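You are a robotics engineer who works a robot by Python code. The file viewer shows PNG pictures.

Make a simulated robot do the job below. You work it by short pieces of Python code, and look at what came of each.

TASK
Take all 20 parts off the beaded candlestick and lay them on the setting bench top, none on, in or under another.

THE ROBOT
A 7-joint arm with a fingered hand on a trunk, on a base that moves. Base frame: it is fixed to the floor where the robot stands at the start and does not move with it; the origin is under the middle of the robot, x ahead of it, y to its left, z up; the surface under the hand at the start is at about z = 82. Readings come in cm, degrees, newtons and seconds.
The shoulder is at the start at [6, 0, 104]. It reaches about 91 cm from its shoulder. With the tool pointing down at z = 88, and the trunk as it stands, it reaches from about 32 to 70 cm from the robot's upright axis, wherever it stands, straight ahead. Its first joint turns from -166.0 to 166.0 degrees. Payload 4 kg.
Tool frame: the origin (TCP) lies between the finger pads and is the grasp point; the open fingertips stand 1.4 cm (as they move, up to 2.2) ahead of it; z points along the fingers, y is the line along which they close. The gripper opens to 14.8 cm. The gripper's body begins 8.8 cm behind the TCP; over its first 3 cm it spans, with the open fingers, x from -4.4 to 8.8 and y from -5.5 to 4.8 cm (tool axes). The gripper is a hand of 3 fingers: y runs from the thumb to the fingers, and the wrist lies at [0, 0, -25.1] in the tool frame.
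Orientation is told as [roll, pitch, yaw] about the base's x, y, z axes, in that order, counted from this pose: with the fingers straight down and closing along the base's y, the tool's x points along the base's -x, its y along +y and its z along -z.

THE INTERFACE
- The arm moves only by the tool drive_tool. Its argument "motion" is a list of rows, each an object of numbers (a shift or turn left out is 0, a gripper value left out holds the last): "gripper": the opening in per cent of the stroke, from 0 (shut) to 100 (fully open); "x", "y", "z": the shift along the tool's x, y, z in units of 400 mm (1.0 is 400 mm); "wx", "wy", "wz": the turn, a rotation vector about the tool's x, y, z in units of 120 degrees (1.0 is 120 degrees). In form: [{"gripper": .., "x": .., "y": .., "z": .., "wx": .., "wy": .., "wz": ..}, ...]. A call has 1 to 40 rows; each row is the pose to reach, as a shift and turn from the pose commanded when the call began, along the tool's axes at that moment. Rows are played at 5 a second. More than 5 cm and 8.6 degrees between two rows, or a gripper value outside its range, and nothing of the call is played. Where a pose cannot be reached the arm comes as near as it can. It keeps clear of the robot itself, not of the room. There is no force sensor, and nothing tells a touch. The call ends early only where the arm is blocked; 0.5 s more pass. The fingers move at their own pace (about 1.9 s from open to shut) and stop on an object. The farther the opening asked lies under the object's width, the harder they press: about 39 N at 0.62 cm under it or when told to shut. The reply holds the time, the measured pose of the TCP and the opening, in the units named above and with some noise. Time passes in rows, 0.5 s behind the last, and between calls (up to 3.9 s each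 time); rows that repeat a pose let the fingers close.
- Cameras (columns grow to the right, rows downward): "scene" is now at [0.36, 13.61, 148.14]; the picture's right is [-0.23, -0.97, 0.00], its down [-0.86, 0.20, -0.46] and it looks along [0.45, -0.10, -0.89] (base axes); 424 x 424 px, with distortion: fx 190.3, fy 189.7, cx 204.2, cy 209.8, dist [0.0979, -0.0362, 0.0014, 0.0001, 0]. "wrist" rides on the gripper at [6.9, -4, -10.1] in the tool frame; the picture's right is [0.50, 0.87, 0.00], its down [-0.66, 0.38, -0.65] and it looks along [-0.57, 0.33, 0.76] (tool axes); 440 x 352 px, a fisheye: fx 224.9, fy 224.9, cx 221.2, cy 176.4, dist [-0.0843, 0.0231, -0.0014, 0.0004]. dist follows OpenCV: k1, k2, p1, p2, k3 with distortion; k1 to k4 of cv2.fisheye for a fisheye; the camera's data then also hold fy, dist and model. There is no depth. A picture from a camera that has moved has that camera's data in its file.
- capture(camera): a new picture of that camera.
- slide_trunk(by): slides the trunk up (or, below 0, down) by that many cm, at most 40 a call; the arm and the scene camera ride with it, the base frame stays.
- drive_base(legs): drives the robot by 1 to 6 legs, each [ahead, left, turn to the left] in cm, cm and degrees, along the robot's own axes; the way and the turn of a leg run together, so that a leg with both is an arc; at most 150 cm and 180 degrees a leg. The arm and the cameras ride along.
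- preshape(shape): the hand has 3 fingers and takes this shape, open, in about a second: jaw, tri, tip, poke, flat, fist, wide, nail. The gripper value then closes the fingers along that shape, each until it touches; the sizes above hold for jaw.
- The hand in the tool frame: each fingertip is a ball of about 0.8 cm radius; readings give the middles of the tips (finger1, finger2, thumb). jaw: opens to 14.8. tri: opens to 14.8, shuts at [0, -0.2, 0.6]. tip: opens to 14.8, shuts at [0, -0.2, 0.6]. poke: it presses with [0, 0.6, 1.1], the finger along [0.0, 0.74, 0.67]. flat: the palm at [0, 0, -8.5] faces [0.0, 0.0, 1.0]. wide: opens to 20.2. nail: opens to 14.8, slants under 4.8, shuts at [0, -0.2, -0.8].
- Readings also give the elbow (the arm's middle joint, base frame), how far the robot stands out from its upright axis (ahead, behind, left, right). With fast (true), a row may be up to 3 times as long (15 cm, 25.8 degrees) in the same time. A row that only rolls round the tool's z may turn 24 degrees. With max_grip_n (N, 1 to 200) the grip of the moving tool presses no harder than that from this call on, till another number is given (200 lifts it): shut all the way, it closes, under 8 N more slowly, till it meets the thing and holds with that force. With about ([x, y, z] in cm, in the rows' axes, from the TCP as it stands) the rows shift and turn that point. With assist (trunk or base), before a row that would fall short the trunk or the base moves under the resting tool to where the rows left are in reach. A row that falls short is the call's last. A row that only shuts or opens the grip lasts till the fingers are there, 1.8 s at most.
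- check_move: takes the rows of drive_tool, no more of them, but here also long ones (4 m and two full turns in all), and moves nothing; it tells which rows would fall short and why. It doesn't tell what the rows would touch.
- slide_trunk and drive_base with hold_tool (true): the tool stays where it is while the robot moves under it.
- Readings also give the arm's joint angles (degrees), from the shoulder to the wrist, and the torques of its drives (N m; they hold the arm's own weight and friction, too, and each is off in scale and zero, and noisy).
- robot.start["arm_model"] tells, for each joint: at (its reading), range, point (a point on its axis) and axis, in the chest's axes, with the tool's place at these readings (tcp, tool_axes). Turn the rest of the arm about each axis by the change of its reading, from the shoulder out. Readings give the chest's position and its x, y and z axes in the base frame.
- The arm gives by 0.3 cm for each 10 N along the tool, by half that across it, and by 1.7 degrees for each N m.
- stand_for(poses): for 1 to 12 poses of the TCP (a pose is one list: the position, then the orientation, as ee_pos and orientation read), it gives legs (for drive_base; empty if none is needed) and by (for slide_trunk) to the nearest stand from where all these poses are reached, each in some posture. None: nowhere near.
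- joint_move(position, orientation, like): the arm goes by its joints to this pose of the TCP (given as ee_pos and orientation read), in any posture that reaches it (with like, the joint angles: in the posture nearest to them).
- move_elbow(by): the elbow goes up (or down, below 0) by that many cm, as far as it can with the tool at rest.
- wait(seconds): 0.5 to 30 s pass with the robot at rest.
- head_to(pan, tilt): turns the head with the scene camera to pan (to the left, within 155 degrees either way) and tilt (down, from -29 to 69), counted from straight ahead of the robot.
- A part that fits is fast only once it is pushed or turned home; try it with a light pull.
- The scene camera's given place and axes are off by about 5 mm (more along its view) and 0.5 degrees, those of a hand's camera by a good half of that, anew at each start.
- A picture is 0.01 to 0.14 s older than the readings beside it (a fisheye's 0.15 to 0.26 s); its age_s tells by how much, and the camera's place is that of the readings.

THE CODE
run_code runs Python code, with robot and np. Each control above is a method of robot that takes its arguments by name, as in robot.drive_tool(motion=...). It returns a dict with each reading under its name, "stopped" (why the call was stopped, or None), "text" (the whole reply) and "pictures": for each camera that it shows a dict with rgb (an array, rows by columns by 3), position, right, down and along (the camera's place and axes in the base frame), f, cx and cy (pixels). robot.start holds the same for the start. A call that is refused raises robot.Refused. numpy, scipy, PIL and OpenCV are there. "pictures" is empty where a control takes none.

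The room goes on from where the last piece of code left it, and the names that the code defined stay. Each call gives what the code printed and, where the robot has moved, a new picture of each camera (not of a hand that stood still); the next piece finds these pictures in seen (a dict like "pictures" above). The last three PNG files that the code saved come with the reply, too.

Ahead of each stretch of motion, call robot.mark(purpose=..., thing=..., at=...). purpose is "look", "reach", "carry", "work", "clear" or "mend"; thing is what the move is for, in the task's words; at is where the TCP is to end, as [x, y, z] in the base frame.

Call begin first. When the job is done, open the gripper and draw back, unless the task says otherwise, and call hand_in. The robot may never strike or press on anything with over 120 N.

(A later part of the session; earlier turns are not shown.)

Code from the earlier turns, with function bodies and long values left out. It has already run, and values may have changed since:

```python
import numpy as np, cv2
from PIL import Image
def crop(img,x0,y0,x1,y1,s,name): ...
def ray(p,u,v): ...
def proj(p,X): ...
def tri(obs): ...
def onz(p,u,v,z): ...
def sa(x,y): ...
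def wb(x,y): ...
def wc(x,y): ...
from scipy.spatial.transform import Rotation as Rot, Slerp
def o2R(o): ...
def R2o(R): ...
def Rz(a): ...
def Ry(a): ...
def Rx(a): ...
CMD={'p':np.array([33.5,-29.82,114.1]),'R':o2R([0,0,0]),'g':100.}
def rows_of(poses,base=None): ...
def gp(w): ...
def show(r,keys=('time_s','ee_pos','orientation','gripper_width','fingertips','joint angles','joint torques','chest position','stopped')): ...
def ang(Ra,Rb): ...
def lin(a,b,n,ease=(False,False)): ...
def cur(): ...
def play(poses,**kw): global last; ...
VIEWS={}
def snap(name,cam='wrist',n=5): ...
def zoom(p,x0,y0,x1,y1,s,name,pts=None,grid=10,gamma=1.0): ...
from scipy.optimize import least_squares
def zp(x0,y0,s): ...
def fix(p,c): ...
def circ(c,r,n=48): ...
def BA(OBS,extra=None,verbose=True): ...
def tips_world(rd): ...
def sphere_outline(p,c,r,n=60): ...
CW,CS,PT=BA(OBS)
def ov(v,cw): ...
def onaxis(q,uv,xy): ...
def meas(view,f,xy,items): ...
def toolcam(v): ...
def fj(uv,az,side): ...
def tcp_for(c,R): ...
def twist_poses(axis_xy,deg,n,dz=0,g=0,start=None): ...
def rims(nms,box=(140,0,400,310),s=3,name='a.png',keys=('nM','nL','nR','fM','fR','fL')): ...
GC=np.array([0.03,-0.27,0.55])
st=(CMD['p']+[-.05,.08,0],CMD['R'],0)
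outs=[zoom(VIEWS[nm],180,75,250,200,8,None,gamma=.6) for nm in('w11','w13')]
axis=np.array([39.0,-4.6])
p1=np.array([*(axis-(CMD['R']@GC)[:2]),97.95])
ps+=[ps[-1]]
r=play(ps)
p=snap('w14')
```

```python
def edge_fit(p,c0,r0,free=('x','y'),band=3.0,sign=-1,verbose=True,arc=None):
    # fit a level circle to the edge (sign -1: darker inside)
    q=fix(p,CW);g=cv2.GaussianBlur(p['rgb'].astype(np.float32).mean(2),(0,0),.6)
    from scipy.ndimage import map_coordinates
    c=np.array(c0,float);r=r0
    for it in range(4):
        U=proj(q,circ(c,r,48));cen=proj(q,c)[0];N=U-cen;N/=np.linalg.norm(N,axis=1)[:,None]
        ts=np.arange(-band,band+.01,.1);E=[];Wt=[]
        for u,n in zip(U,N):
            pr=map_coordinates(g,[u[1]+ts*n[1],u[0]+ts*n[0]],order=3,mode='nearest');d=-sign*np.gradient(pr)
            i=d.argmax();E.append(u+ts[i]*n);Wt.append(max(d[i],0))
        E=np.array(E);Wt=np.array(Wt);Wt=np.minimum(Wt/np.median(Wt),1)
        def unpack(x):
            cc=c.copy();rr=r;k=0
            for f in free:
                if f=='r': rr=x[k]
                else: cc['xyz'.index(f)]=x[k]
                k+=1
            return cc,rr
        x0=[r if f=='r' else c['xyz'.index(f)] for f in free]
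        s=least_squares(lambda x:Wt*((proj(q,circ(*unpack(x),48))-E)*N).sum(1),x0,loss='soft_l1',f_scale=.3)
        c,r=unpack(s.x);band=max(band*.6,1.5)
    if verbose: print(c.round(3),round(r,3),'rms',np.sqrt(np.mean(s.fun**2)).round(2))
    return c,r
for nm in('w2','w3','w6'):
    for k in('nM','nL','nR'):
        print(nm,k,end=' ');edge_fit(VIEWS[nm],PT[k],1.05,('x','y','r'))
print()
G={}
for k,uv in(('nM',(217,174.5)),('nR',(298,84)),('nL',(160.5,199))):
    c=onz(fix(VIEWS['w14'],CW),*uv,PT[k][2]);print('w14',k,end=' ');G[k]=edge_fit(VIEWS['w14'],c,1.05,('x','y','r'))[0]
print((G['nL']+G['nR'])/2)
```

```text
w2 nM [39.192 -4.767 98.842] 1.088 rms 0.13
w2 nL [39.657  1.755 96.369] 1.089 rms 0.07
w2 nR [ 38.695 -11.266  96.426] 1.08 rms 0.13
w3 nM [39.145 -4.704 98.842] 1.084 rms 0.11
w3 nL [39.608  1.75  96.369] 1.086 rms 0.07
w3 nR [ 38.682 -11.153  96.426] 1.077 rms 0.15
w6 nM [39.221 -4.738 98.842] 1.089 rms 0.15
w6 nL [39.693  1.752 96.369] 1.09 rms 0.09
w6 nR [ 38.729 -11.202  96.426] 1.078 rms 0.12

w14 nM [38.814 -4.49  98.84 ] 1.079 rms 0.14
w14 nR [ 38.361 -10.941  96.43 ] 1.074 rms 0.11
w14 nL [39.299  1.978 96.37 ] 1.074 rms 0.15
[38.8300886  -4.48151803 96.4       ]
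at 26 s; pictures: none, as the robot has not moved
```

```python
CMD['p']=CMD['p']+np.array([.13,.02,-.07])   # my book-keeping offset to the readings
GC=np.array([0,-0.2,0.55])
POST={'M':np.array([38.82,-4.485]),'R':np.array([38.36,-10.95]),'L':np.array([39.30,1.98])}
for k in'LMR': PT['n'+k][:2]=POST[k]
axis=POST['M']
t=tcp_for([*axis,97.4],CMD['R']);Rk=CMD['R']
robot.mark(purpose='work',thing='middle candle cup',at=t.round(1).tolist())
r=play([(t,Rk,26),(t,Rk,0)],max_grip_n=35);show(r)
snap('w15')
r=play(twist_poses(axis,20,3));show(r)
snap('w16');rims(['w15','w16'],box=(100,0,360,260))
```

```text
t 27.4 pos [38.49, -4.73, 98.04] err [-0.13 -0.21  0.09] ori [0.0, -0.2, 100.4] aerr 0.22 w 2.42 stopped None
time_s: 27.4 | ee_pos: [38.49, -4.73, 98.04] | orientation: [0.0, -0.2, 100.4] | gripper_width: 2.42 | fingertips: [[1.49, 0.91, 0.48], [-1.62, 1.0, 0.57], [-0.03, -2.06, 0.56]] | joint angles: [27.1, 0.3, 18.9, 122.7, 0.1, 57.0, 161.4] | joint torques: [-0.41, -7.87, -0.07, -6.09, -0.03, -0.18, 0.11] | chest position: [0.09, 0.02, 103.87] | stopped: None
t 28.7 pos [38.49, -4.77, 97.99] err [-0.16 -0.18  0.04] ori [-0.3, 0.0, 120.6] aerr 0.32 w 2.41 stopped None
time_s: 28.7 | ee_pos: [38.49, -4.77, 97.99] | orientation: [-0.3, 0.0, 120.6] | gripper_width: 2.41 | fingertips: [[1.49, 0.91, 0.48], [-1.41, 0.9, 0.53], [-0.02, -1.98, 0.44]] | joint angles: [26.8, 0.1, 18.6, 123.1, 0.2, 56.6, 141.1] | joint torques: [-0.31, -8.27, 0.31, -5.18, 0.21, 0.5, 0.0] | chest position: [0.1, 0.0, 103.87] | stopped: None
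at 29 s; pictures: scene, wrist, a.png
```

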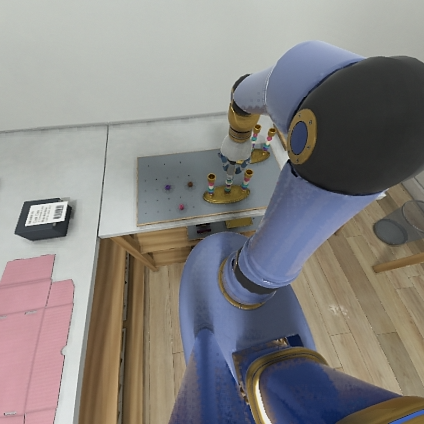

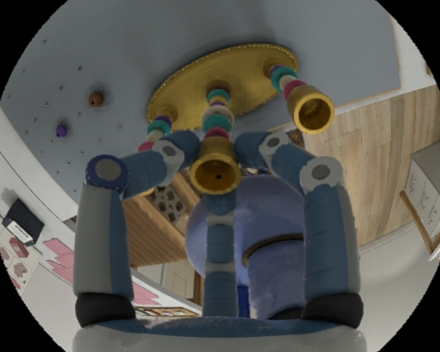

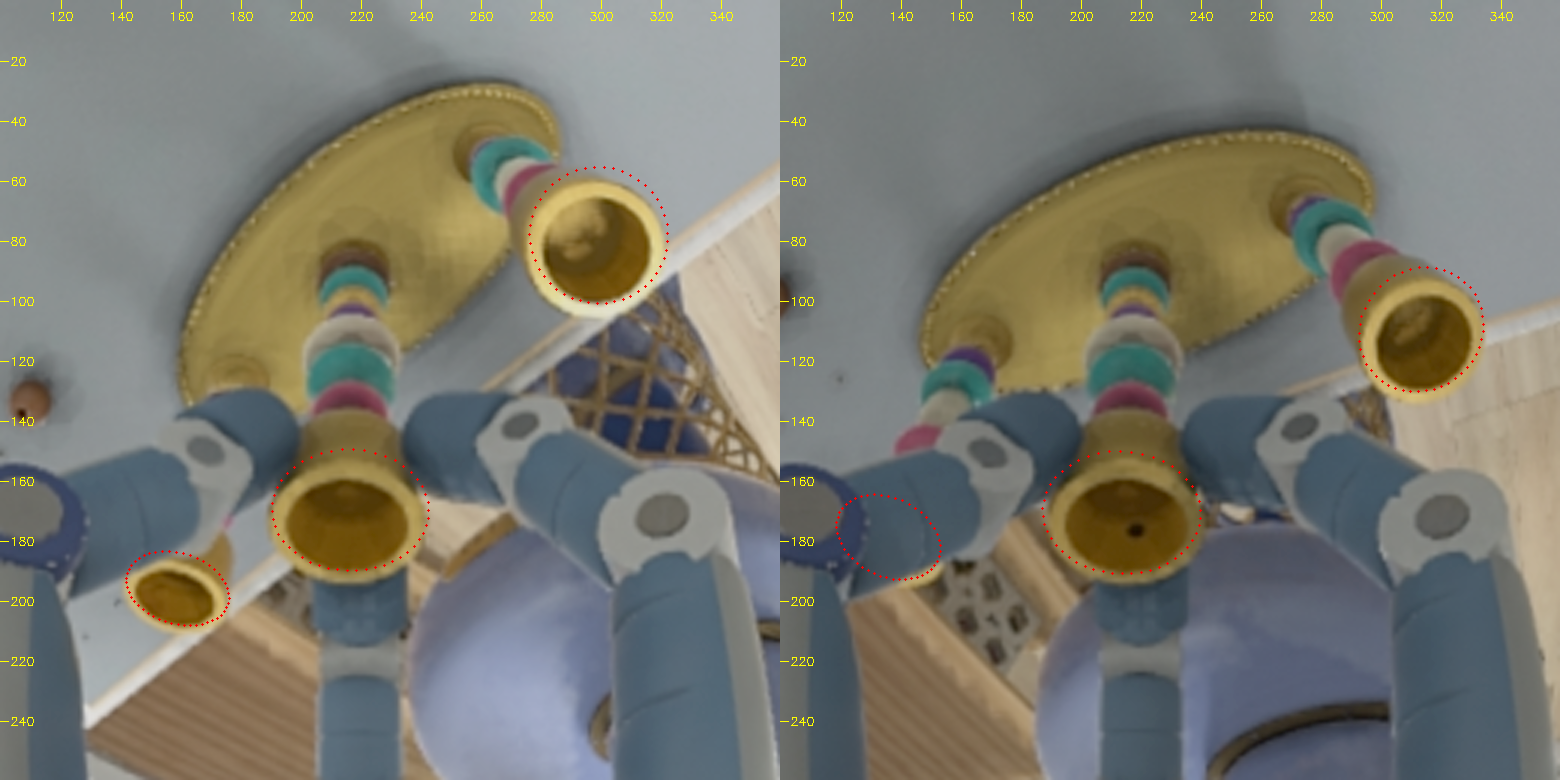

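```python
p=snap('w17');print(p['position'],VIEWS['w16']['position'],VIEWS['w15']['position'])
for nm,uv in(('w15',(215,174)),('w16',(215,174)),('w17',(215,174))):
    c=onz(fix(VIEWS[nm],CW),*uv,98.84);print(nm,end=' ');edge_fit(VIEWS[nm],c,1.08,('x','y'))
    print('   R',end=' ');edge_fit(VIEWS[nm],PT['nR'],1.08,('x','y'),band=5)
rims(['w14','w15','w17'],box=(0,40,160,200),s=3)
```

```text
[ 45.38  -8.57 108.07] [ 45.382  -8.568 108.07 ] [ 43.772 -10.532 108.112]
w15 [38.664 -4.203 98.84 ] 1.08 rms 0.23
   R [ 38.186 -10.703  96.426] 1.08 rms 0.09
w16 [38.548 -4.418 98.84 ] 1.08 rms 0.18
   R [ 38.078 -10.894  96.426] 1.08 rms 0.11
w17 [38.548 -4.42  98.84 ] 1.08 rms 0.2
   R [ 38.077 -10.896  96.426] 1.08 rms 0.11
at 29 s; pictures: a.png
```

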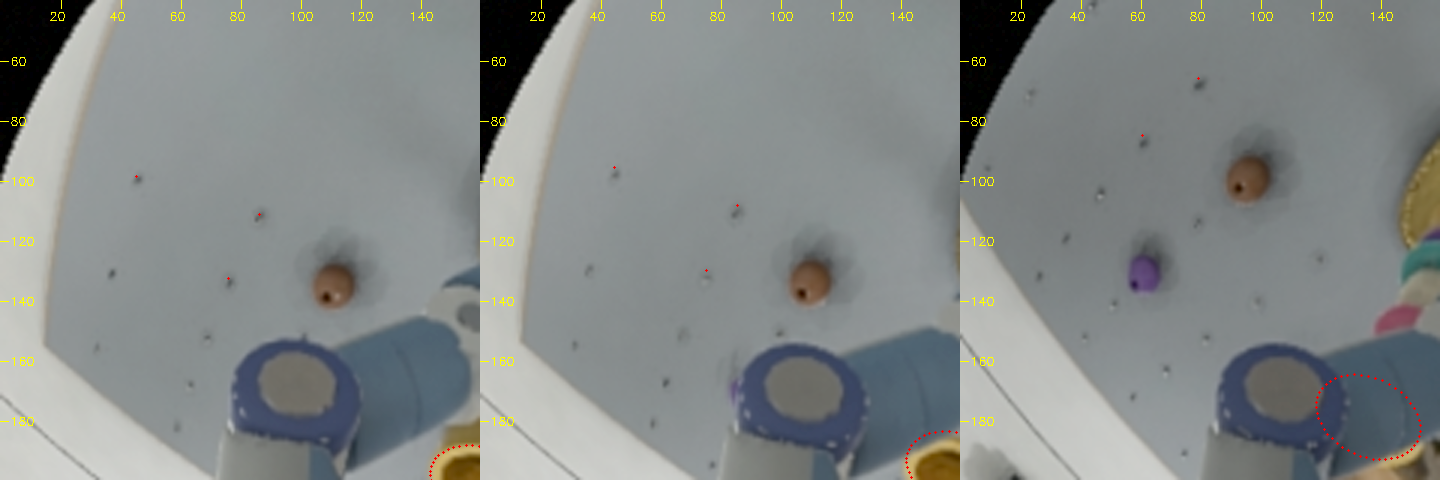

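```python
AN=np.array([[0.5,0.8660,0],[-0.6547,0.3780,-0.6547],[-0.5669,0.3273,0.7559]]).T
PN=np.array([6.9,-3.98,-10.1])
def cmdview(p,pose=None):
    pp,R,_=pose or p['cmd'];v=dict(p);v['position']=pp+R@PN;B=R@AN;v['right'],v['down'],v['along']=B.T;return v
for nm in('w3','w4','w6','w11','w12','w13','w14','w15','w16'):
    v=cmdview(VIEWS[nm],(np.zeros(3),o2R([0,0,0]),0))
    c=onz(fix(v,CW),215,172,.85);print(nm,end=' ');c,rr=edge_fit(v,c,1.08,('x','y','z'),verbose=False);print((o2R([0,0,0]).T@c).round(2))
for nm in ('w0','w1','w2','w3','w14','w16'):
    v=VIEWS[nm];R=o2R(v['read']['orientation']);print(nm,(R.T@(v['position']-v['read']['ee_pos'])).round(2),round(ang(R@AN,np.stack([v['right'],v['down'],v['along']],1)),2))
```

```text
w3 [-0.01 -0.23 -0.91]
w4 [-0.04 -0.23 -0.94]
w6 [ 0.06 -0.32 -1.02]
w11 [ 0.09 -0.33 -0.97]
w12 [ 0.07 -0.28 -1.  ]
w13 [ 0.08 -0.22 -1.01]
w14 [-0.22  0.02 -0.88]
w15 [-0.15 -0.13 -0.9 ]
w16 [-0.11 -0.17 -0.98]
w0 [  6.8   -3.86 -10.06] 0.09
w1 [  6.82  -3.9  -10.  ] 0.11
w2 [  6.96  -4.04 -10.18] 0.14
w3 [  6.97  -3.98 -10.1 ] 0.2
w14 [  6.95  -3.95 -10.2 ] 0.16
w16 [  6.78  -4.05 -10.06] 0.11
at 29 s; pictures: none, as the robot has not moved
```

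```python
axis=(CMD['p']+CMD['R']@np.array([-.09,-.18,0]))[:2];print(axis)
robot.mark(purpose='work',thing='middle candle cup',at=[38.8,-4.5,98.0])
r=play(twist_poses(axis,300,15,dz=.05));show(r)
```

```text
[38.75708896 -4.41760414]
t 32.4 pos [38.47, -4.33, 97.92] err [-0.09  0.08 -0.08] ori [-0.1, -0.2, 60.6] aerr 0.24 w 2.41 stopped None
time_s: 32.4 | ee_pos: [38.47, -4.33, 97.92] | orientation: [-0.1, -0.2, 60.6] | gripper_width: 2.41 | fingertips: [[1.37, 0.88, 0.53], [-1.41, 0.9, 0.53], [-0.02, -1.98, 0.44]] | joint angles: [23.0, -0.1, 15.2, 123.2, 0.2, 56.7, -158.6] | joint torques: [-0.92, -8.37, 0.43, -5.53, 0.45, 0.36, 0.07] | chest position: [0.11, -0.01, 103.87] | stopped: None
at 32 s; pictures: scene, wrist
```

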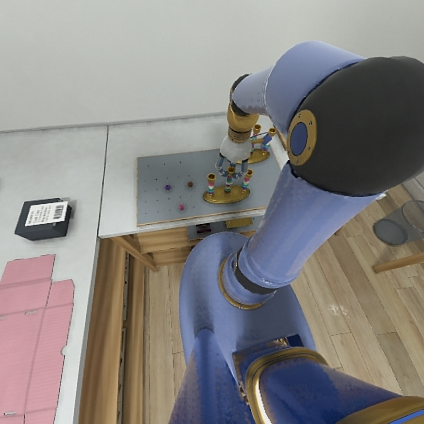

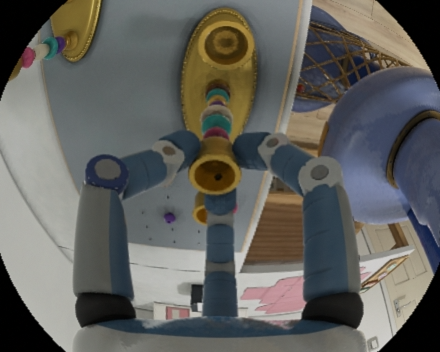

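```python
p=snap('w18',n=8);print(p['position']);rims(['w16','w18'],box=(100,0,360,260))
outs=[zoom(VIEWS[nm],180,75,250,200,8,None,gamma=.6) for nm in('w16','w18')]
Image.fromarray(np.hstack(outs)).save('b.png')
v=cmdview(VIEWS['w18'],(np.zeros(3),o2R([0,0,0]),0))
c=onz(fix(v,CW),215,172,.85);c,rr=edge_fit(v,c,1.08,('x','y','z'),verbose=False);print((o2R([0,0,0]).T@c).round(2))
```

```text
[ 38.47 -12.26 108.16]
[-0.15 -0.18 -0.97]
at 33 s; pictures: a.png, b.png
```

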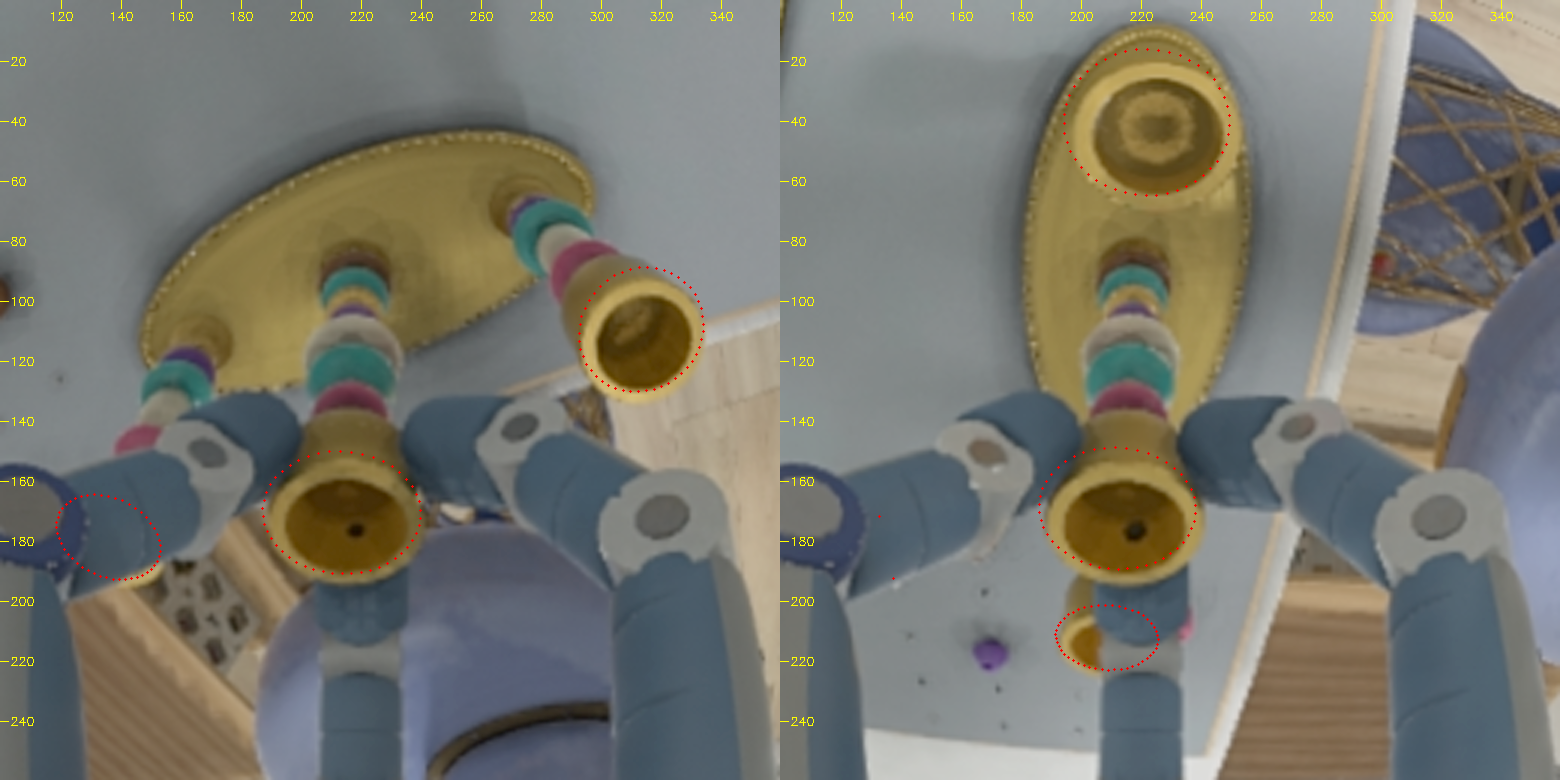

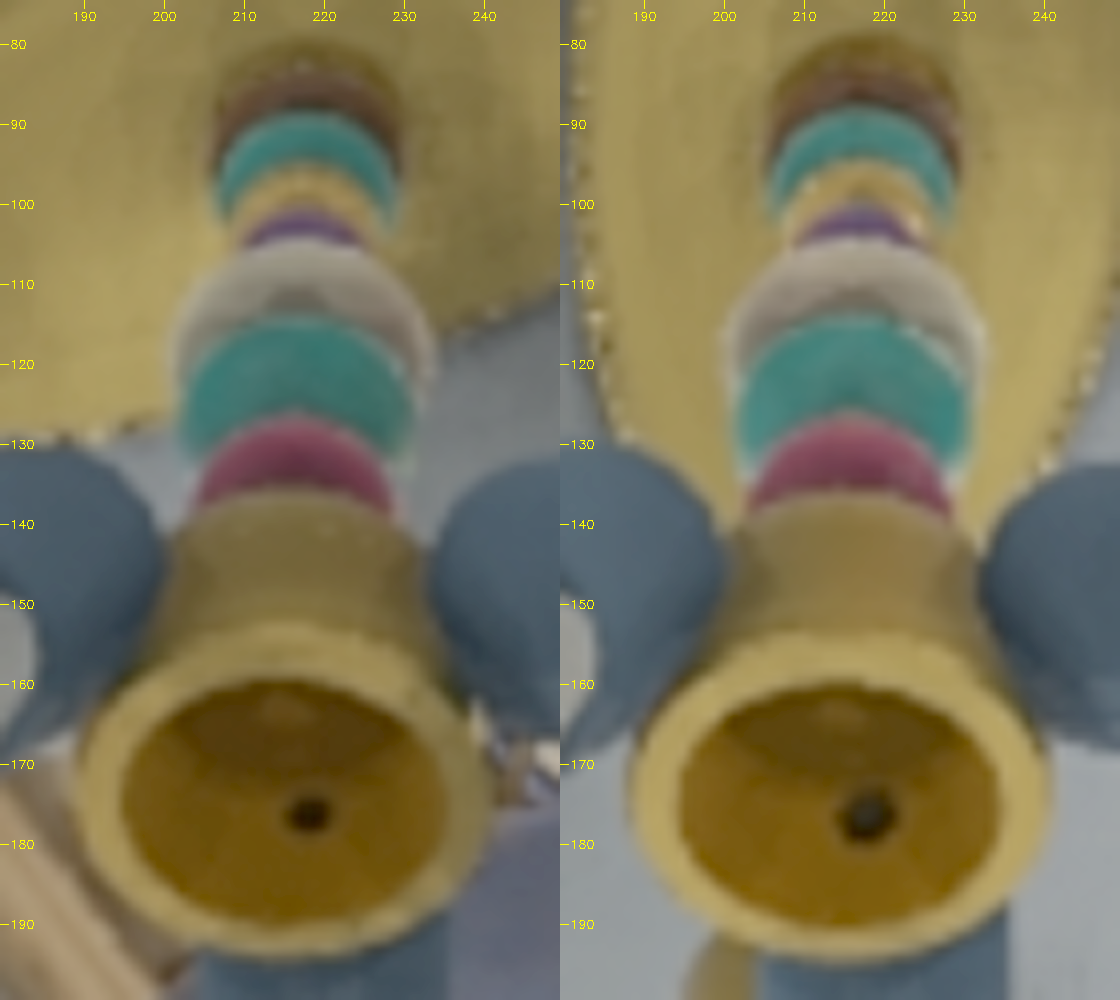

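```python
I0=(np.zeros(3),o2R([0,0,0]),0)
def rimtool(nm,k,uv=None):
    V=VIEWS[nm];v=cmdview(V,I0)
    if uv is None: uv=proj(fix(V,CW),PT[k])[0]
    c=onz(fix(v,CW),*uv,.9 if k=='nM' else -1.55)
    c,_=edge_fit(v,c,1.08,('x','y'),band=5,verbose=False)
    c,_=edge_fit(v,c,1.08,('x','y','z'),band=2,verbose=False);return c
for nm,k,uv in(('w3','nL',(277,61)),('w6','nL',(277,59)),('w11','nL',(280,60)),('w13','nR',(199,42)),('w14','nR',(298,84)),('w16','nR',(314,113)),('w18','nR',(226,44))):
    a=rimtool(nm,'nM',(215,173));b=rimtool(nm,k,uv);print(nm,a.round(2),b.round(2),'dz',round(a[2]-b[2],3),'dxy',np.linalg.norm((a-b)[:2]).round(3))
from scipy.ndimage import map_coordinates
def edges_col(nm,u):
    im=VIEWS[nm]['rgb'].astype(float);vs=np.arange(80,200,.05)
    pr=np.stack([np.mean([map_coordinates(im[...,c],[vs,np.full_like(vs,u+du)],order=3) for du in(-2,-1,0,1,2)],0) for c in range(3)],1)
    l=np.log(pr+5);ch=l-l.mean(1,keepdims=True)*.7;g=np.linalg.norm(np.gradient(ch,axis=0),axis=1)
    from scipy.signal import find_peaks
    i,_=find_peaks(g,height=g.max()*.2,distance=50);return vs[i].round(1)
for nm,u in(('w3',215.5),('w6',215),('w11',215.5),('w13',217.5),('w14',217.5),('w16',216.5),('w18',216)): print(nm,edges_col(nm,u))
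```

```text
w3 [ 0.01 -0.23  0.91] [-6.41 -0.21 -1.58] dz 2.483 dxy 6.424
w6 [-0.06 -0.32  1.02] [-6.52 -0.31 -1.43] dz 2.455 dxy 6.456
w11 [-0.09 -0.33  0.96] [-6.55 -0.13 -1.48] dz 2.44 dxy 6.457
w13 [-0.08 -0.22  1.01] [-5.2  -4.14 -1.45] dz 2.457 dxy 6.448
w14 [0.22 0.03 0.88] [-6.06  1.65 -1.55] dz 2.432 dxy 6.484
w16 [ 0.11 -0.17  0.98] [-5.17  3.57 -1.49] dz 2.471 dxy 6.468
w18 [ 0.15 -0.18  0.98] [-5.71 -2.91 -1.53] dz 2.503 dxy 6.462
w3 [ 87.1  93.2 102.4 113.5 123.9 133.1 157.  168.9 171.7 175.7 187.3 192.9]
w6 [ 86.1  92.1 157.  168.4 187.2 192.9]
w11 [ 85.3  91.6 100.5 111.7 122.1 155.9 167.4 175.8 186.  191.7]
w13 [ 86.1  92.2  98.1 101.3 111.2 123.4 133.  149.4 157.1 174.3 177.8 187.3
 192.9]
w14 [ 83.1  89.1  95.2 101.6 105.2 116.8 127.3 137.1 162.4 167.4 171.7 190.4
 196. ]
w16 [ 88.2  94.3 100.4 103.9 115.6 125.7 159.9 189.3 194.6]
w18 [ 87.3  94.   99.4 103.9 115.5 125.3 135.3 160.8 164.7 171.5 179.3 181.9
 190.1 195.4]
at 33 s; pictures: none, as the robot has not moved
```

```python
robot.mark(purpose='work',thing='middle candle cup',at=[38.6,-4.4,98.3])
r=play(lin(cur(),(CMD['p']+[0,0,.27],CMD['R'],0),2)+[(CMD['p']+[0,0,.27],CMD['R'],0)]);show(r)
snap('w19')
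a=rimtool('w19','nM',(215,173));b=rimtool('w19','nR',(226,44));print(a.round(2),b.round(2),a[2]-b[2]);print(edges_col('w19',216))
```

```text
t 33.9 pos [38.46, -4.31, 97.97] err [-0.1  0.1 -0.3] ori [-0.1, -0.2, 60.3] aerr 0.3 w 2.4 stopped None
time_s: 33.9 | ee_pos: [38.46, -4.31, 97.97] | orientation: [-0.1, -0.2, 60.3] | gripper_width: 2.4 | fingertips: [[1.38, 0.8, 0.47], [-1.41, 0.9, 0.53], [0.01, -2.09, 0.48]] | joint angles: [23.0, -0.1, 15.2, 123.1, 0.2, 56.8, -158.2] | joint torques: [-0.1, -10.31, -0.08, -8.49, 0.02, -0.33, 0.05] | chest position: [0.11, 0.01, 103.86] | stopped: None
[ 0.13 -0.22  0.93] [-5.71 -2.97 -1.56] 2.487373724134015
[ 87.1  93.4 160.  171.3 189. ]
at 34 s; pictures: scene, wrist
```

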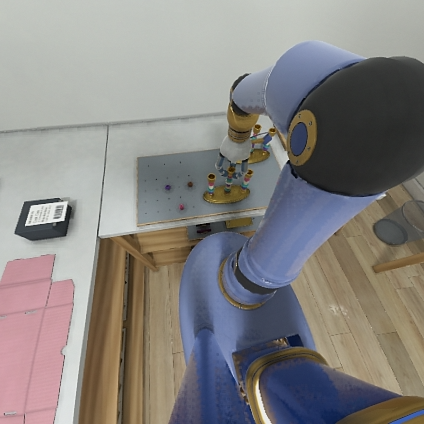

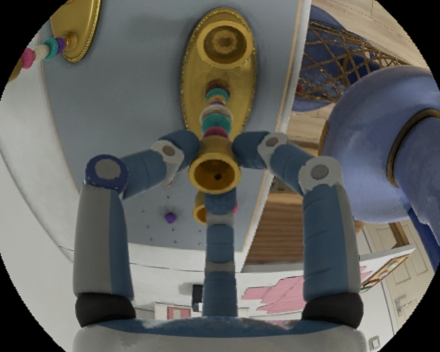

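```python
axis=(CMD['p']+CMD['R']@np.array([-.13,-.2,0]))[:2];print(axis)
GC=np.array([0,-0.22,0.55])
def about(axis,z,R,g): return (np.array([*(np.array(axis)-(R@GC)[:2]),z]),R,g)
def stroke(axis,z,back,fwd,dz=0.05,op=24):
    p,R,g=cur();ps=[]
    if abs(p[2]-z)>.02: p=np.array([p[0],p[1],z]);ps.append((p,R,g))
    ps.append((p,R,op))
    n=int(np.ceil(back/23.5))
    for i in range(1,n+1): ps.append(about(axis,z,Rz(-back*i/n)@R,op))
    pe,Re,_=ps[-1];ps+=[(pe,Re,op),(pe,Re,0)]
    n=int(np.ceil(fwd/23.5))
    for i in range(1,n+1): ps.append(about(axis,z+dz*i/n,Rz(fwd*i/n)@Re,0))
    return ps
robot.mark(purpose='work',thing='middle candle cup',at=[38.7,-4.4,98.0])
r=play(stroke(axis,98.0,322,322,dz=.1),max_grip_n=20);show(r)
```

```text
[38.79419302 -4.39263839]
Traceback (most recent call last):
  File "code32", line 16, in <module>
    r=play(stroke(axis,98.0,322,322,dz=.1),max_grip_n=20);show(r)
  File "code4", line 17, in play
    r=robot.drive_tool(motion=rows_of(poses),**kw)
Refused: row 3 steps farther than a row can; nothing moved
at 34 s; pictures: scene, wrist
```

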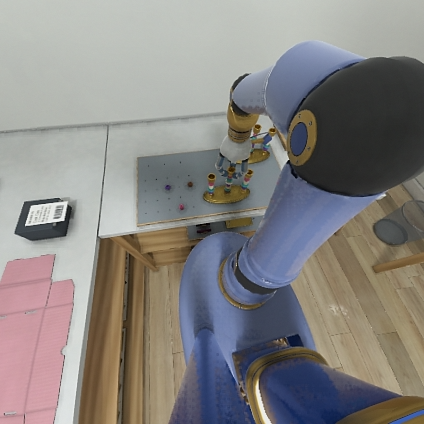

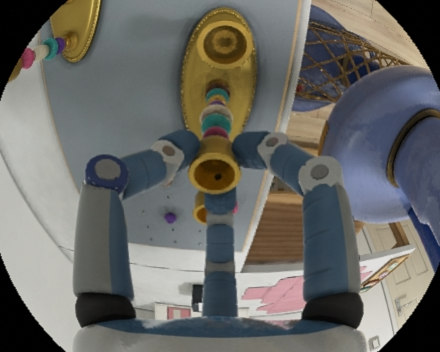

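```python
snap('w20',n=8)
a=rimtool('w20','nM',(215,173));b=rimtool('w20','nR',(226,44));print(a.round(2),b.round(2),a[2]-b[2]);print(edges_col('w20',216))
outs=[zoom(VIEWS[nm],180,75,250,200,8,None,gamma=.6) for nm in('w18','w20')]
Image.fromarray(np.hstack(outs)).save('b.png')
```

```text
[ 0.13 -0.22  0.94] [-5.71 -2.97 -1.56] 2.4929244662336414
[ 87.1  93.4 159.9 171.3 188.9 194.4]
at 34 s; pictures: b.png
```

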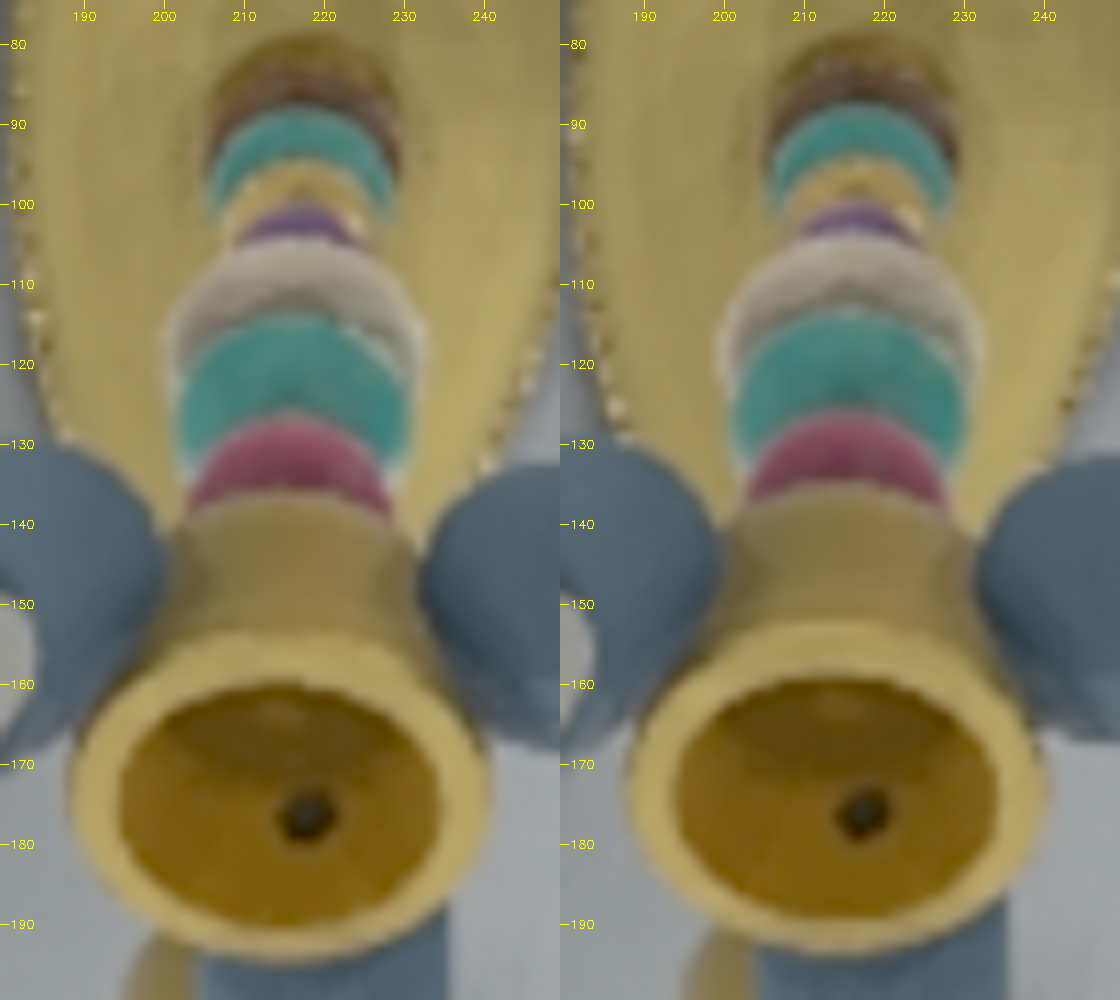

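```python
def stroke(axis,z,back,fwd,dz=0.05,op=24):
    p,R,g=cur();ps=[]
    if abs(p[2]-z)>.02: p=np.array([p[0],p[1],z]);ps.append((p,R,g))
    ps.append((p,R,op))
    ps.append(about(axis,z,Rz(-8)@R,op))
    n=int(np.ceil((back-8)/22.5))
    for i in range(1,n+1): ps.append(about(axis,z,Rz(-8-(back-8)*i/n)@R,op))
    pe,Re,_=ps[-1];ps+=[(pe,Re,0)]
    n=int(np.ceil(fwd/22.5))
    for i in range(1,n+1): ps.append(about(axis,z+dz*i/n,Rz(fwd*i/n)@Re,0))
    return ps
r=play(stroke(axis,98.0,322,322,dz=.1),max_grip_n=20);show(r)
snap('w20',n=8)
a=rimtool('w20','nM',(215,173));b=rimtool('w20','nR',(226,44));print(a.round(2),b.round(2),a[2]-b[2]);print(edges_col('w20',216))
outs=[zoom(VIEWS[nm],180,75,250,200,8,None,gamma=.6) for nm in('w18','w20')]
Image.fromarray(np.hstack(outs)).save('b.png')
```

```text
t 42.7 pos [38.59, -4.21, 98.02] err [-0.01  0.07 -0.08] ori [0.0, -0.1, 60.6] aerr 0.14 w 2.55 stopped None
time_s: 42.7 | ee_pos: [38.59, -4.21, 98.02] | orientation: [0.0, -0.1, 60.6] | gripper_width: 2.55 | fingertips: [[1.58, 1.01, 0.57], [-1.45, 0.84, 0.55], [0.01, -2.09, 0.48]] | joint angles: [15.4, 0.0, 7.9, 122.9, 0.1, 56.9, -158.1] | joint torques: [0.06, -8.13, -0.6, -5.12, -0.5, 0.66, 0.06] | chest position: [0.12, 0.03, 103.87] | stopped: None
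[-0.05 -0.17  0.99] [-5.89 -2.9  -1.58] 2.5664956577520472
[ 86.2  92.5  98.2 101.5 113.1 123.4 133.1 158.3 163.5 168.6 172.4 178.9
 187.4 193. ]
at 43 s; pictures: scene, wrist, b.png
```

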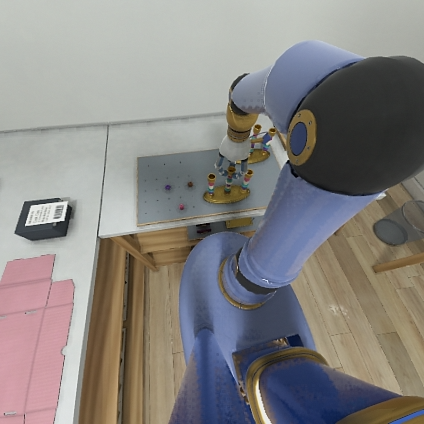

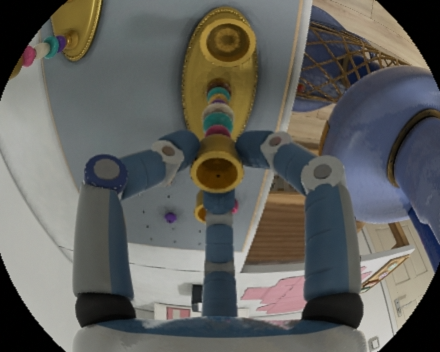

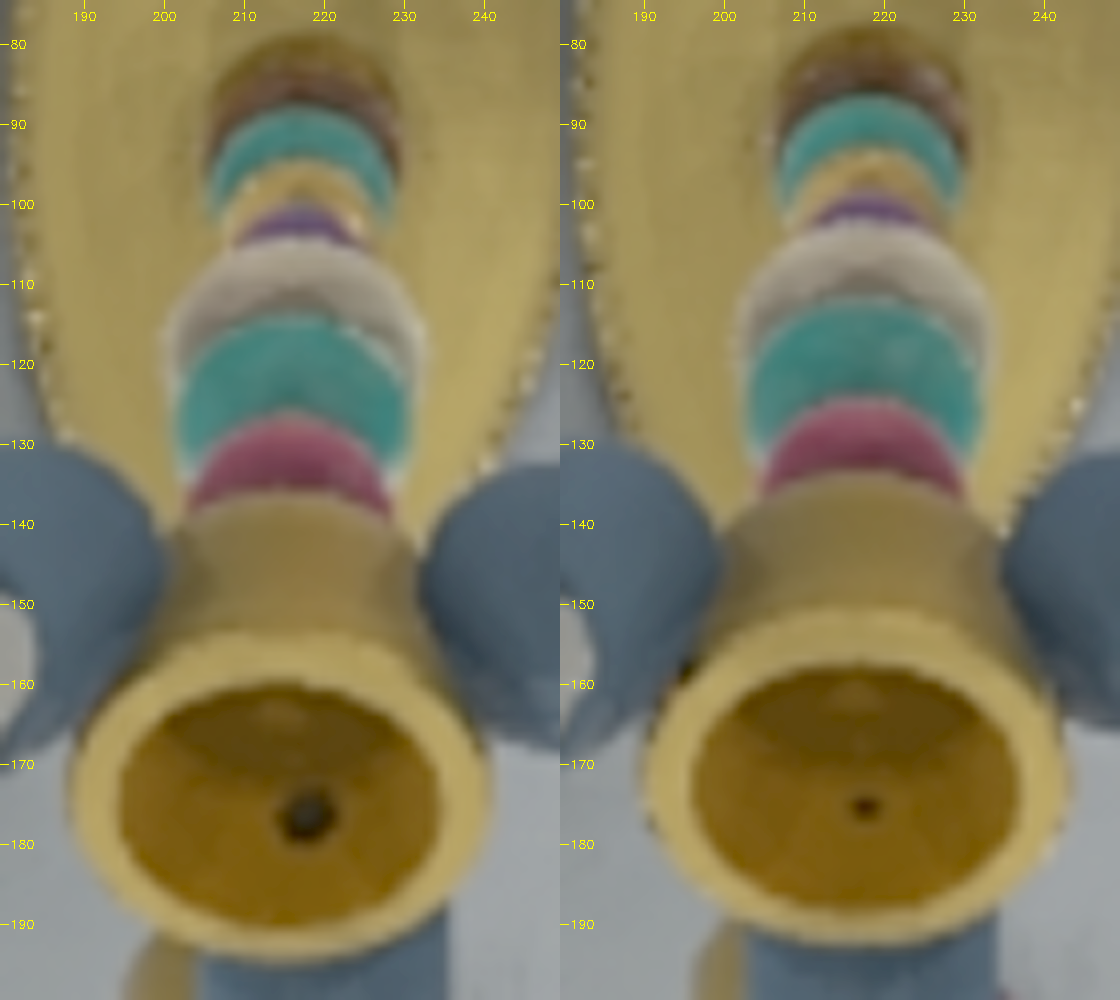

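```python
axis=(CMD['p']+CMD['R']@np.array([.05,-.17,0]))[:2];print(axis)
ps=stroke(axis,98.0,322,322,dz=0)
k=[i for i,q in enumerate(ps) if q[2]==0 and i>2][0]
ps=ps[:k+1]+[(ps[k][0]+[0,0,.22],ps[k][1],0)]+[(q[0]+[0,0,.22],q[1],0) for q in ps[k+1:]]
robot.mark(purpose='work',thing='middle candle cup',at=[38.7,-4.4,98.2])
r=play(ps,max_grip_n=25);show(r)
snap('w21',n=8)
a=rimtool('w21','nM',(215,173));b=rimtool('w21','nR',(226,44));print(a.round(2),b.round(2),a[2]-b[2]);print(edges_col('w21',216))
outs=[zoom(VIEWS[nm],180,75,250,200,8,None,gamma=.6) for nm in('w20','w21')]
Image.fromarray(np.hstack(outs)).save('b.png')
```

```text
[38.72605406 -4.41153499]
t 51.6 pos [38.6, -4.19, 98.17] err [ 0.07  0.11 -0.05] ori [-0.2, -0.1, 60.8] aerr 0.37 w 2.55 stopped None
time_s: 51.6 | ee_pos: [38.6, -4.19, 98.17] | orientation: [-0.2, -0.1, 60.8] | gripper_width: 2.55 | fingertips: [[1.58, 0.95, 0.49], [-1.45, 0.84, 0.55], [0.01, -2.09, 0.48]] | joint angles: [10.1, -0.1, 2.5, 122.8, 0.0, 57.2, -158.4] | joint torques: [0.46, -9.09, -0.71, -5.82, -0.51, 0.35, 0.01] | chest position: [0.11, 0.04, 103.87] | stopped: None
[-0.01 -0.19  0.87] [-5.8  -3.07 -1.75] 2.618119209954846
[ 85.9  91.7 122.2 157.  186.5]
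at 52 s; pictures: scene, wrist, b.png
```

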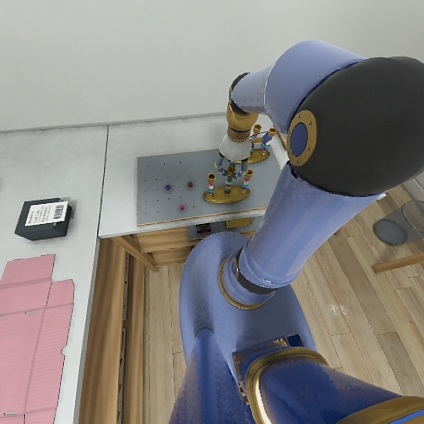

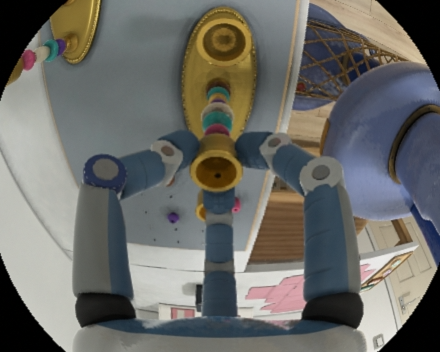

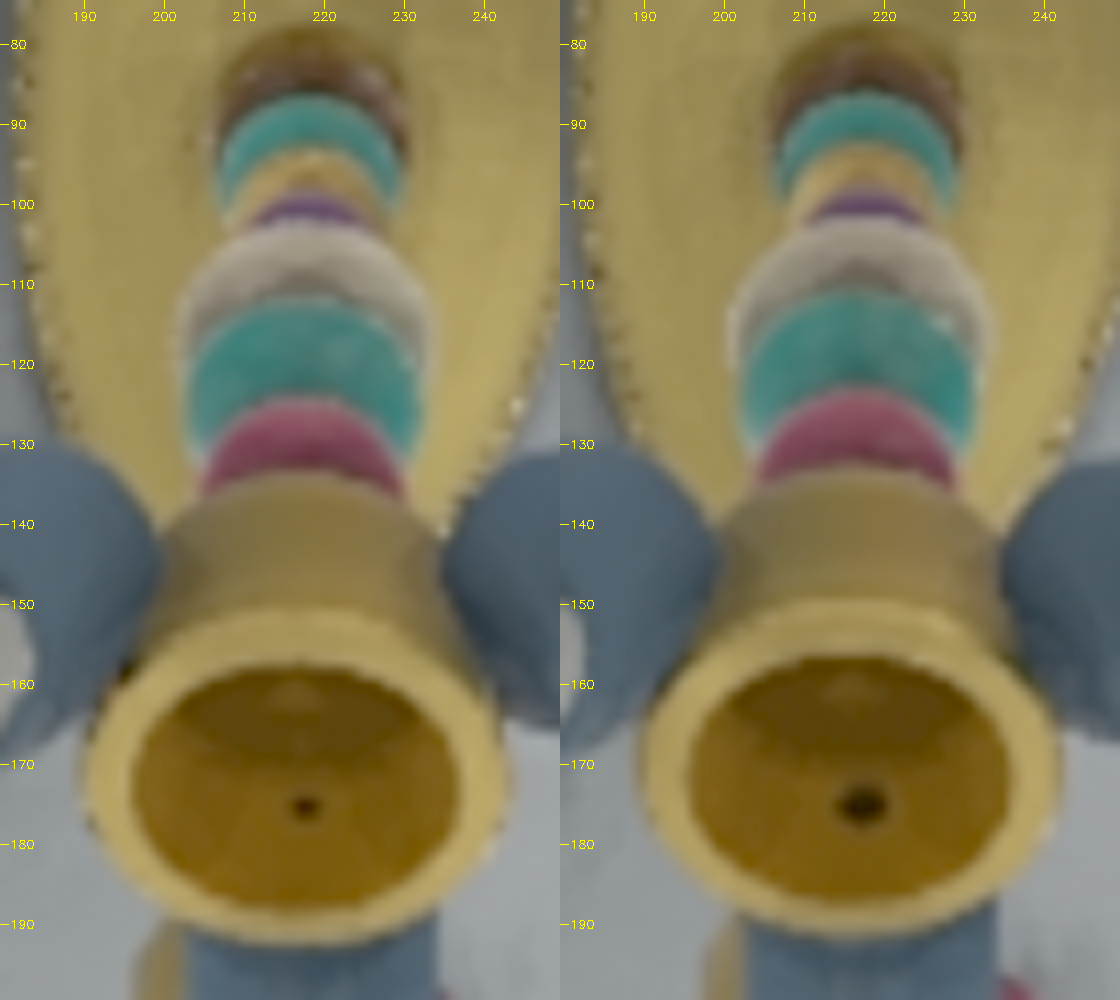

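```python
def patch_shift(A,B,mask):
    a=np.log(A.astype(np.float32)+8);b=np.log(B.astype(np.float32)+8)
    a=cv2.GaussianBlur(a,(0,0),.8);b=cv2.GaussianBlur(b,(0,0),.8)
    vv,uu=np.nonzero(mask);ref=a[vv,uu];ref=ref-ref.mean(0)
    def f(x):
        s=np.stack([map_coordinates(b[...,c],[vv+x[1],uu+x[0]],order=1) for c in range(3)],1);return (s-s.mean(0)-ref).ravel()
    best=min(((np.square(f((du,dv))).sum(),du,dv) for du in range(-6,7) for dv in range(-7,8)))
    return least_squares(f,np.array(best[1:],float)+.01,diff_step=None,x_scale=1,loss='soft_l1',f_scale=.05).x
def box(u0,v0,u1,v1):
    m=np.zeros((352,440),bool);m[v0:v1,u0:u1]=1;return m
def ring(c,a,b,w):
    v,u=np.mgrid[:352,:440];r=np.hypot((u-c[0])/a,(v-c[1])/b);return np.abs(r-1)<w
v18=fix(cmdview(VIEWS['w18'],I0),CW)
feats=[('teal2',box(208,85,226,91),(217,88),-10.2),('gold',box(210,91,224,97),(217,94),-8.9),('white',box(201,101,232,110),(216,104),-5.6),('teal',box(203,111,230,120),(216,114),-4.3),('pink',box(204,122,228,132),(216,126),-2.5),
('Rrim',ring((226,44.5),21,18.5,.2),(226,44.5),-1.53),('baseTop',box(205,5,245,16),(225,9),-14.3),('baseL',box(177,60,188,75)|box(183,30,195,45),(184,55),-14.3),('baseR',box(250,60,262,100),(256,80),-14.3),
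('cupfar',ring((214.5,175.5),20,15,.2)&box(0,178,440,352),(214.5,190),.98),('cupnear',ring((214.5,175.5),20,15,.2)&box(0,0,440,168),(214.5,160.5),.98)]
for nm in('w19','w20','w21'):
    D=[patch_shift(VIEWS['w18']['rgb'],VIEWS[nm]['rgb'],m) for _,m,_,_ in feats]
    X=np.array([onz(v18,*uv,z) for _,_,uv,z in feats],float);U=proj(v18,X)
    def res(x):
        Y=X.copy();Y[-2:,2]+=x[6];Y=Rot.from_rotvec(x[3:6],degrees=True).apply(Y)+x[:3]
        e=proj(v18,Y)-U-np.array(D);e[8,1]*=.1;e[7,1]*=.3
        return np.r_[e.ravel()/.15,x[3:6]/[.3,.3,2]]
    s=least_squares(res,np.zeros(7));print(nm,s.x.round(3),'sd rise',np.sqrt(np.linalg.inv(s.jac.T@s.jac)[6,6]).round(3),'cost',round(s.cost,1));print(np.round(D,2).tolist())
```

```text
w19 [-0.019 -0.031 -0.036  0.007 -0.007  0.246 -0.009] sd rise 0.018 cost 8.5
[[-0.28, -0.32], [-0.19, -0.44], [-0.42, -0.48], [0.19, -0.61], [-0.27, -0.7], [-0.98, -0.7], [-0.59, -0.31], [-0.25, -0.44], [-0.36, 0.22], [-0.44, -0.97], [-0.41, -1.04]]
w20 [-0.189  0.013 -0.01  -0.034 -0.225  0.026  0.017] sd rise 0.019 cost 11.3
[[0.45, -0.99], [0.96, -1.44], [1.2, -1.91], [1.45, -1.87], [1.32, -2.18], [2.03, -2.78], [0.57, -0.98], [0.91, -1.28], [0.75, -0.39], [2.03, -1.98], [2.17, -2.5]]
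w21 [-0.164 -0.009 -0.197  0.003 -0.11   1.289  0.096] sd rise 0.019 cost 31.7
[[0.29, -1.92], [0.34, -1.94], [1.05, -2.49], [1.07, -2.8], [0.89, -3.29], [-1.87, -3.21], [-1.28, -0.96], [0.14, -1.9], [-0.19, -0.84], [1.29, -3.08], [1.48, -3.56]]
at 52 s; pictures: none, as the robot has not moved
```

```python
axis=(CMD['p']+CMD['R']@np.array([.01,-.19,0]))[:2]
st=(CMD['p']+[0,0,.22],CMD['R'],0)
ps=[st]+twist_poses(axis,-90,5,start=st);ps+=[ps[-1]];ps+=twist_poses(axis,90,5,start=ps[-1]);ps+=[ps[-1]]
robot.mark(purpose='work',thing='middle candle cup',at=[38.6,-4.3,98.4])
r=play(ps);show(r)
snap('w22',n=8)
def rise(nm):
    D=[patch_shift(VIEWS['w18']['rgb'],VIEWS[nm]['rgb'],m) for _,m,_,_ in feats]
    X=np.array([onz(v18,*uv,z) for _,_,uv,z in feats],float);U=proj(v18,X)
    def res(x):
        Y=X.copy();Y[-2:,2]+=x[6];Y=Rot.from_rotvec(x[3:6],degrees=True).apply(Y)+x[:3]
        e=proj(v18,Y)-U-np.array(D);e[8,1]*=.1;e[7,1]*=.3
        return np.r_[e.ravel()/.15,x[3:6]/[.3,.3,2]]
    s=least_squares(res,np.zeros(7));print(nm,s.x.round(3),'cost',round(s.cost,1));print(np.round(D,2).tolist())
rise('w22')
outs=[zoom(VIEWS[nm],180,75,250,200,8,None,gamma=.6) for nm in('w21','w22')]
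Image.fromarray(np.hstack(outs)).save('b.png')
```

```text
t 54.5 pos [38.34, -4.31, 98.27] err [-0.19 -0.01 -0.17] ori [0.2, -0.1, 60.5] aerr 0.22 w 2.57 stopped None
time_s: 54.5 | ee_pos: [38.34, -4.31, 98.27] | orientation: [0.2, -0.1, 60.5] | gripper_width: 2.57 | fingertips: [[1.6, 0.9, 0.54], [-1.45, 0.84, 0.55], [0.01, -2.09, 0.48]] | joint angles: [9.3, -0.3, 1.7, 122.9, 0.2, 57.6, -158.3] | joint torques: [0.91, -10.41, -1.13, -8.93, -0.54, -0.2, 0.11] | chest position: [0.1, 0.04, 103.87] | stopped: None
w22 [-0.2   -0.016 -0.259 -0.32  -0.119  1.071  0.108] cost 50.5
[[-0.14, -2.65], [0.14, -2.63], [0.52, -3.56], [1.64, -3.68], [0.93, -4.24], [-1.28, -3.93], [-1.59, -1.63], [-0.2, -2.73], [-0.92, 0.4], [1.54, -4.11], [1.72, -4.65]]
at 55 s; pictures: scene, wrist, b.png
```

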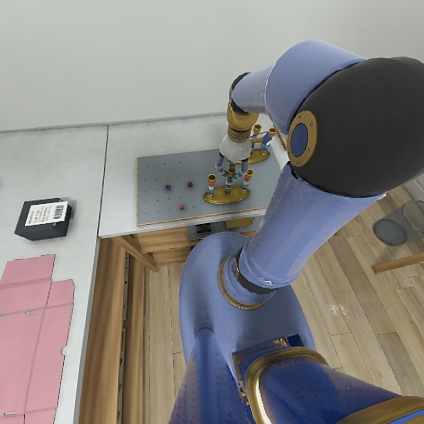

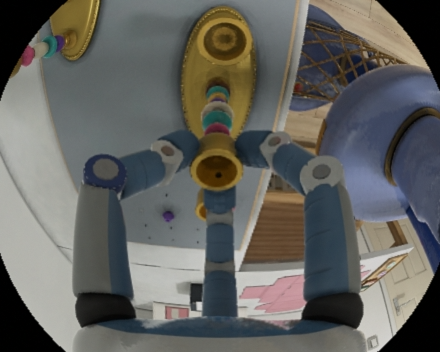

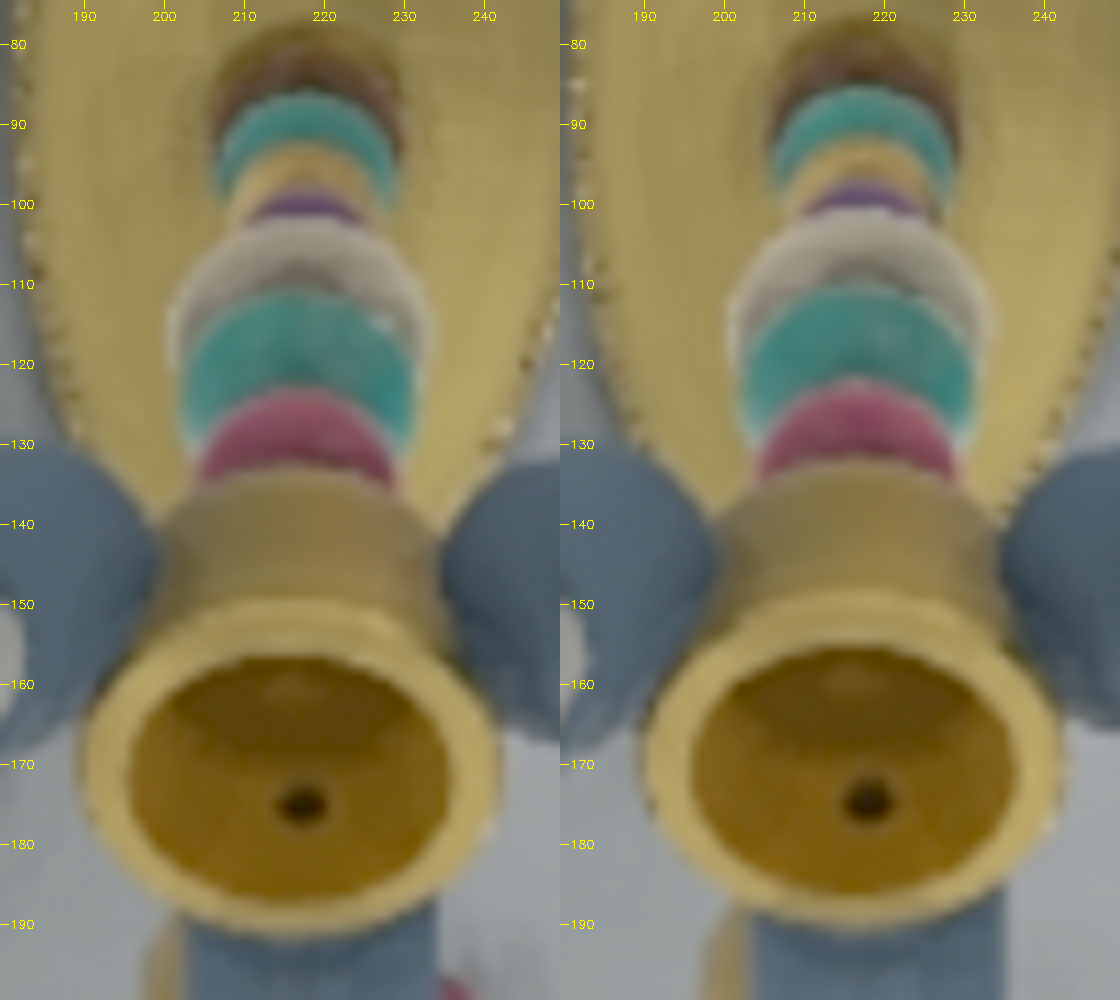

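```python
def stroke(axis,z,back,fwd,pull=0.27,op=24):
    p,R,g=cur();ps=[]
    ps.append((np.array([p[0],p[1],z]),R,op))
    ps.append(about(axis,z,Rz(-8)@R,op))
    n=int(np.ceil((back-8)/23))
    for i in range(1,n+1): ps.append(about(axis,z,Rz(-8-(back-8)*i/n)@R,op))
    pe,Re,_=ps[-1];ps+=[(pe,Re,0),(pe,Re,0)]
    n=int(np.ceil(fwd/23))
    for i in range(1,n+1): ps.append(about(axis,z+pull*(i/n)**2,Rz(fwd*i/n)@Re,0))
    return ps
def axis_now(nm):
    a=rimtool(nm,'nM',(215,173));t=o2R([0,0,0]).T@a
    return (CMD['p']+CMD['R']@np.array([t[0],t[1],0]))[:2]
axis=axis_now('w22');print(axis)
robot.mark(purpose='work',thing='middle candle cup',at=[38.6,-4.3,98.4])
r=play(stroke(axis,98.1,326,326),max_grip_n=20);show(r)
snap('w23',n=8);rise('w23')
a=rimtool('w23','nM',(215,173));b=rimtool('w23','nR',(226,44));print(a.round(2),b.round(2),a[2]-b[2])
outs=[zoom(VIEWS[nm],180,75,250,200,8,None,gamma=.6) for nm in('w18','w23')]
Image.fromarray(np.hstack(outs)).save('b.png')
```

```text
[38.67788197 -4.45299096]
t 63.0 pos [38.39, -4.38, 98.34] err [-0.1  -0.04 -0.03] ori [0.1, 0.2, 60.5] aerr 0.22 w 2.3 stopped None
time_s: 63.0 | ee_pos: [38.39, -4.38, 98.34] | orientation: [0.1, 0.2, 60.5] | gripper_width: 2.3 | fingertips: [[1.7, 0.92, 0.56], [-1.47, 0.88, 0.43], [0.02, -1.98, 0.54]] | joint angles: [6.9, -0.1, -0.6, 122.6, -0.2, 57.6, -157.9] | joint torques: [-0.04, -8.97, -0.16, -7.57, 0.14, -0.1, 0.03] | chest position: [0.1, 0.01, 103.87] | stopped: None
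w23 [-0.113  0.131 -0.291 -0.102 -0.338  1.175  0.151] cost 40.3
[[1.12, -0.77], [1.32, -0.83], [1.42, -1.59], [2.55, -1.64], [2.13, -2.31], [0.1, -1.34], [-0.66, 0.32], [0.89, -1.45], [-0.13, 0.26], [3.19, -2.1], [3.6, -2.21]]
[-0.   -0.06  0.88] [-5.76 -2.92 -1.86] 2.7334437323453136
at 63 s; pictures: scene, wrist, b.png
```

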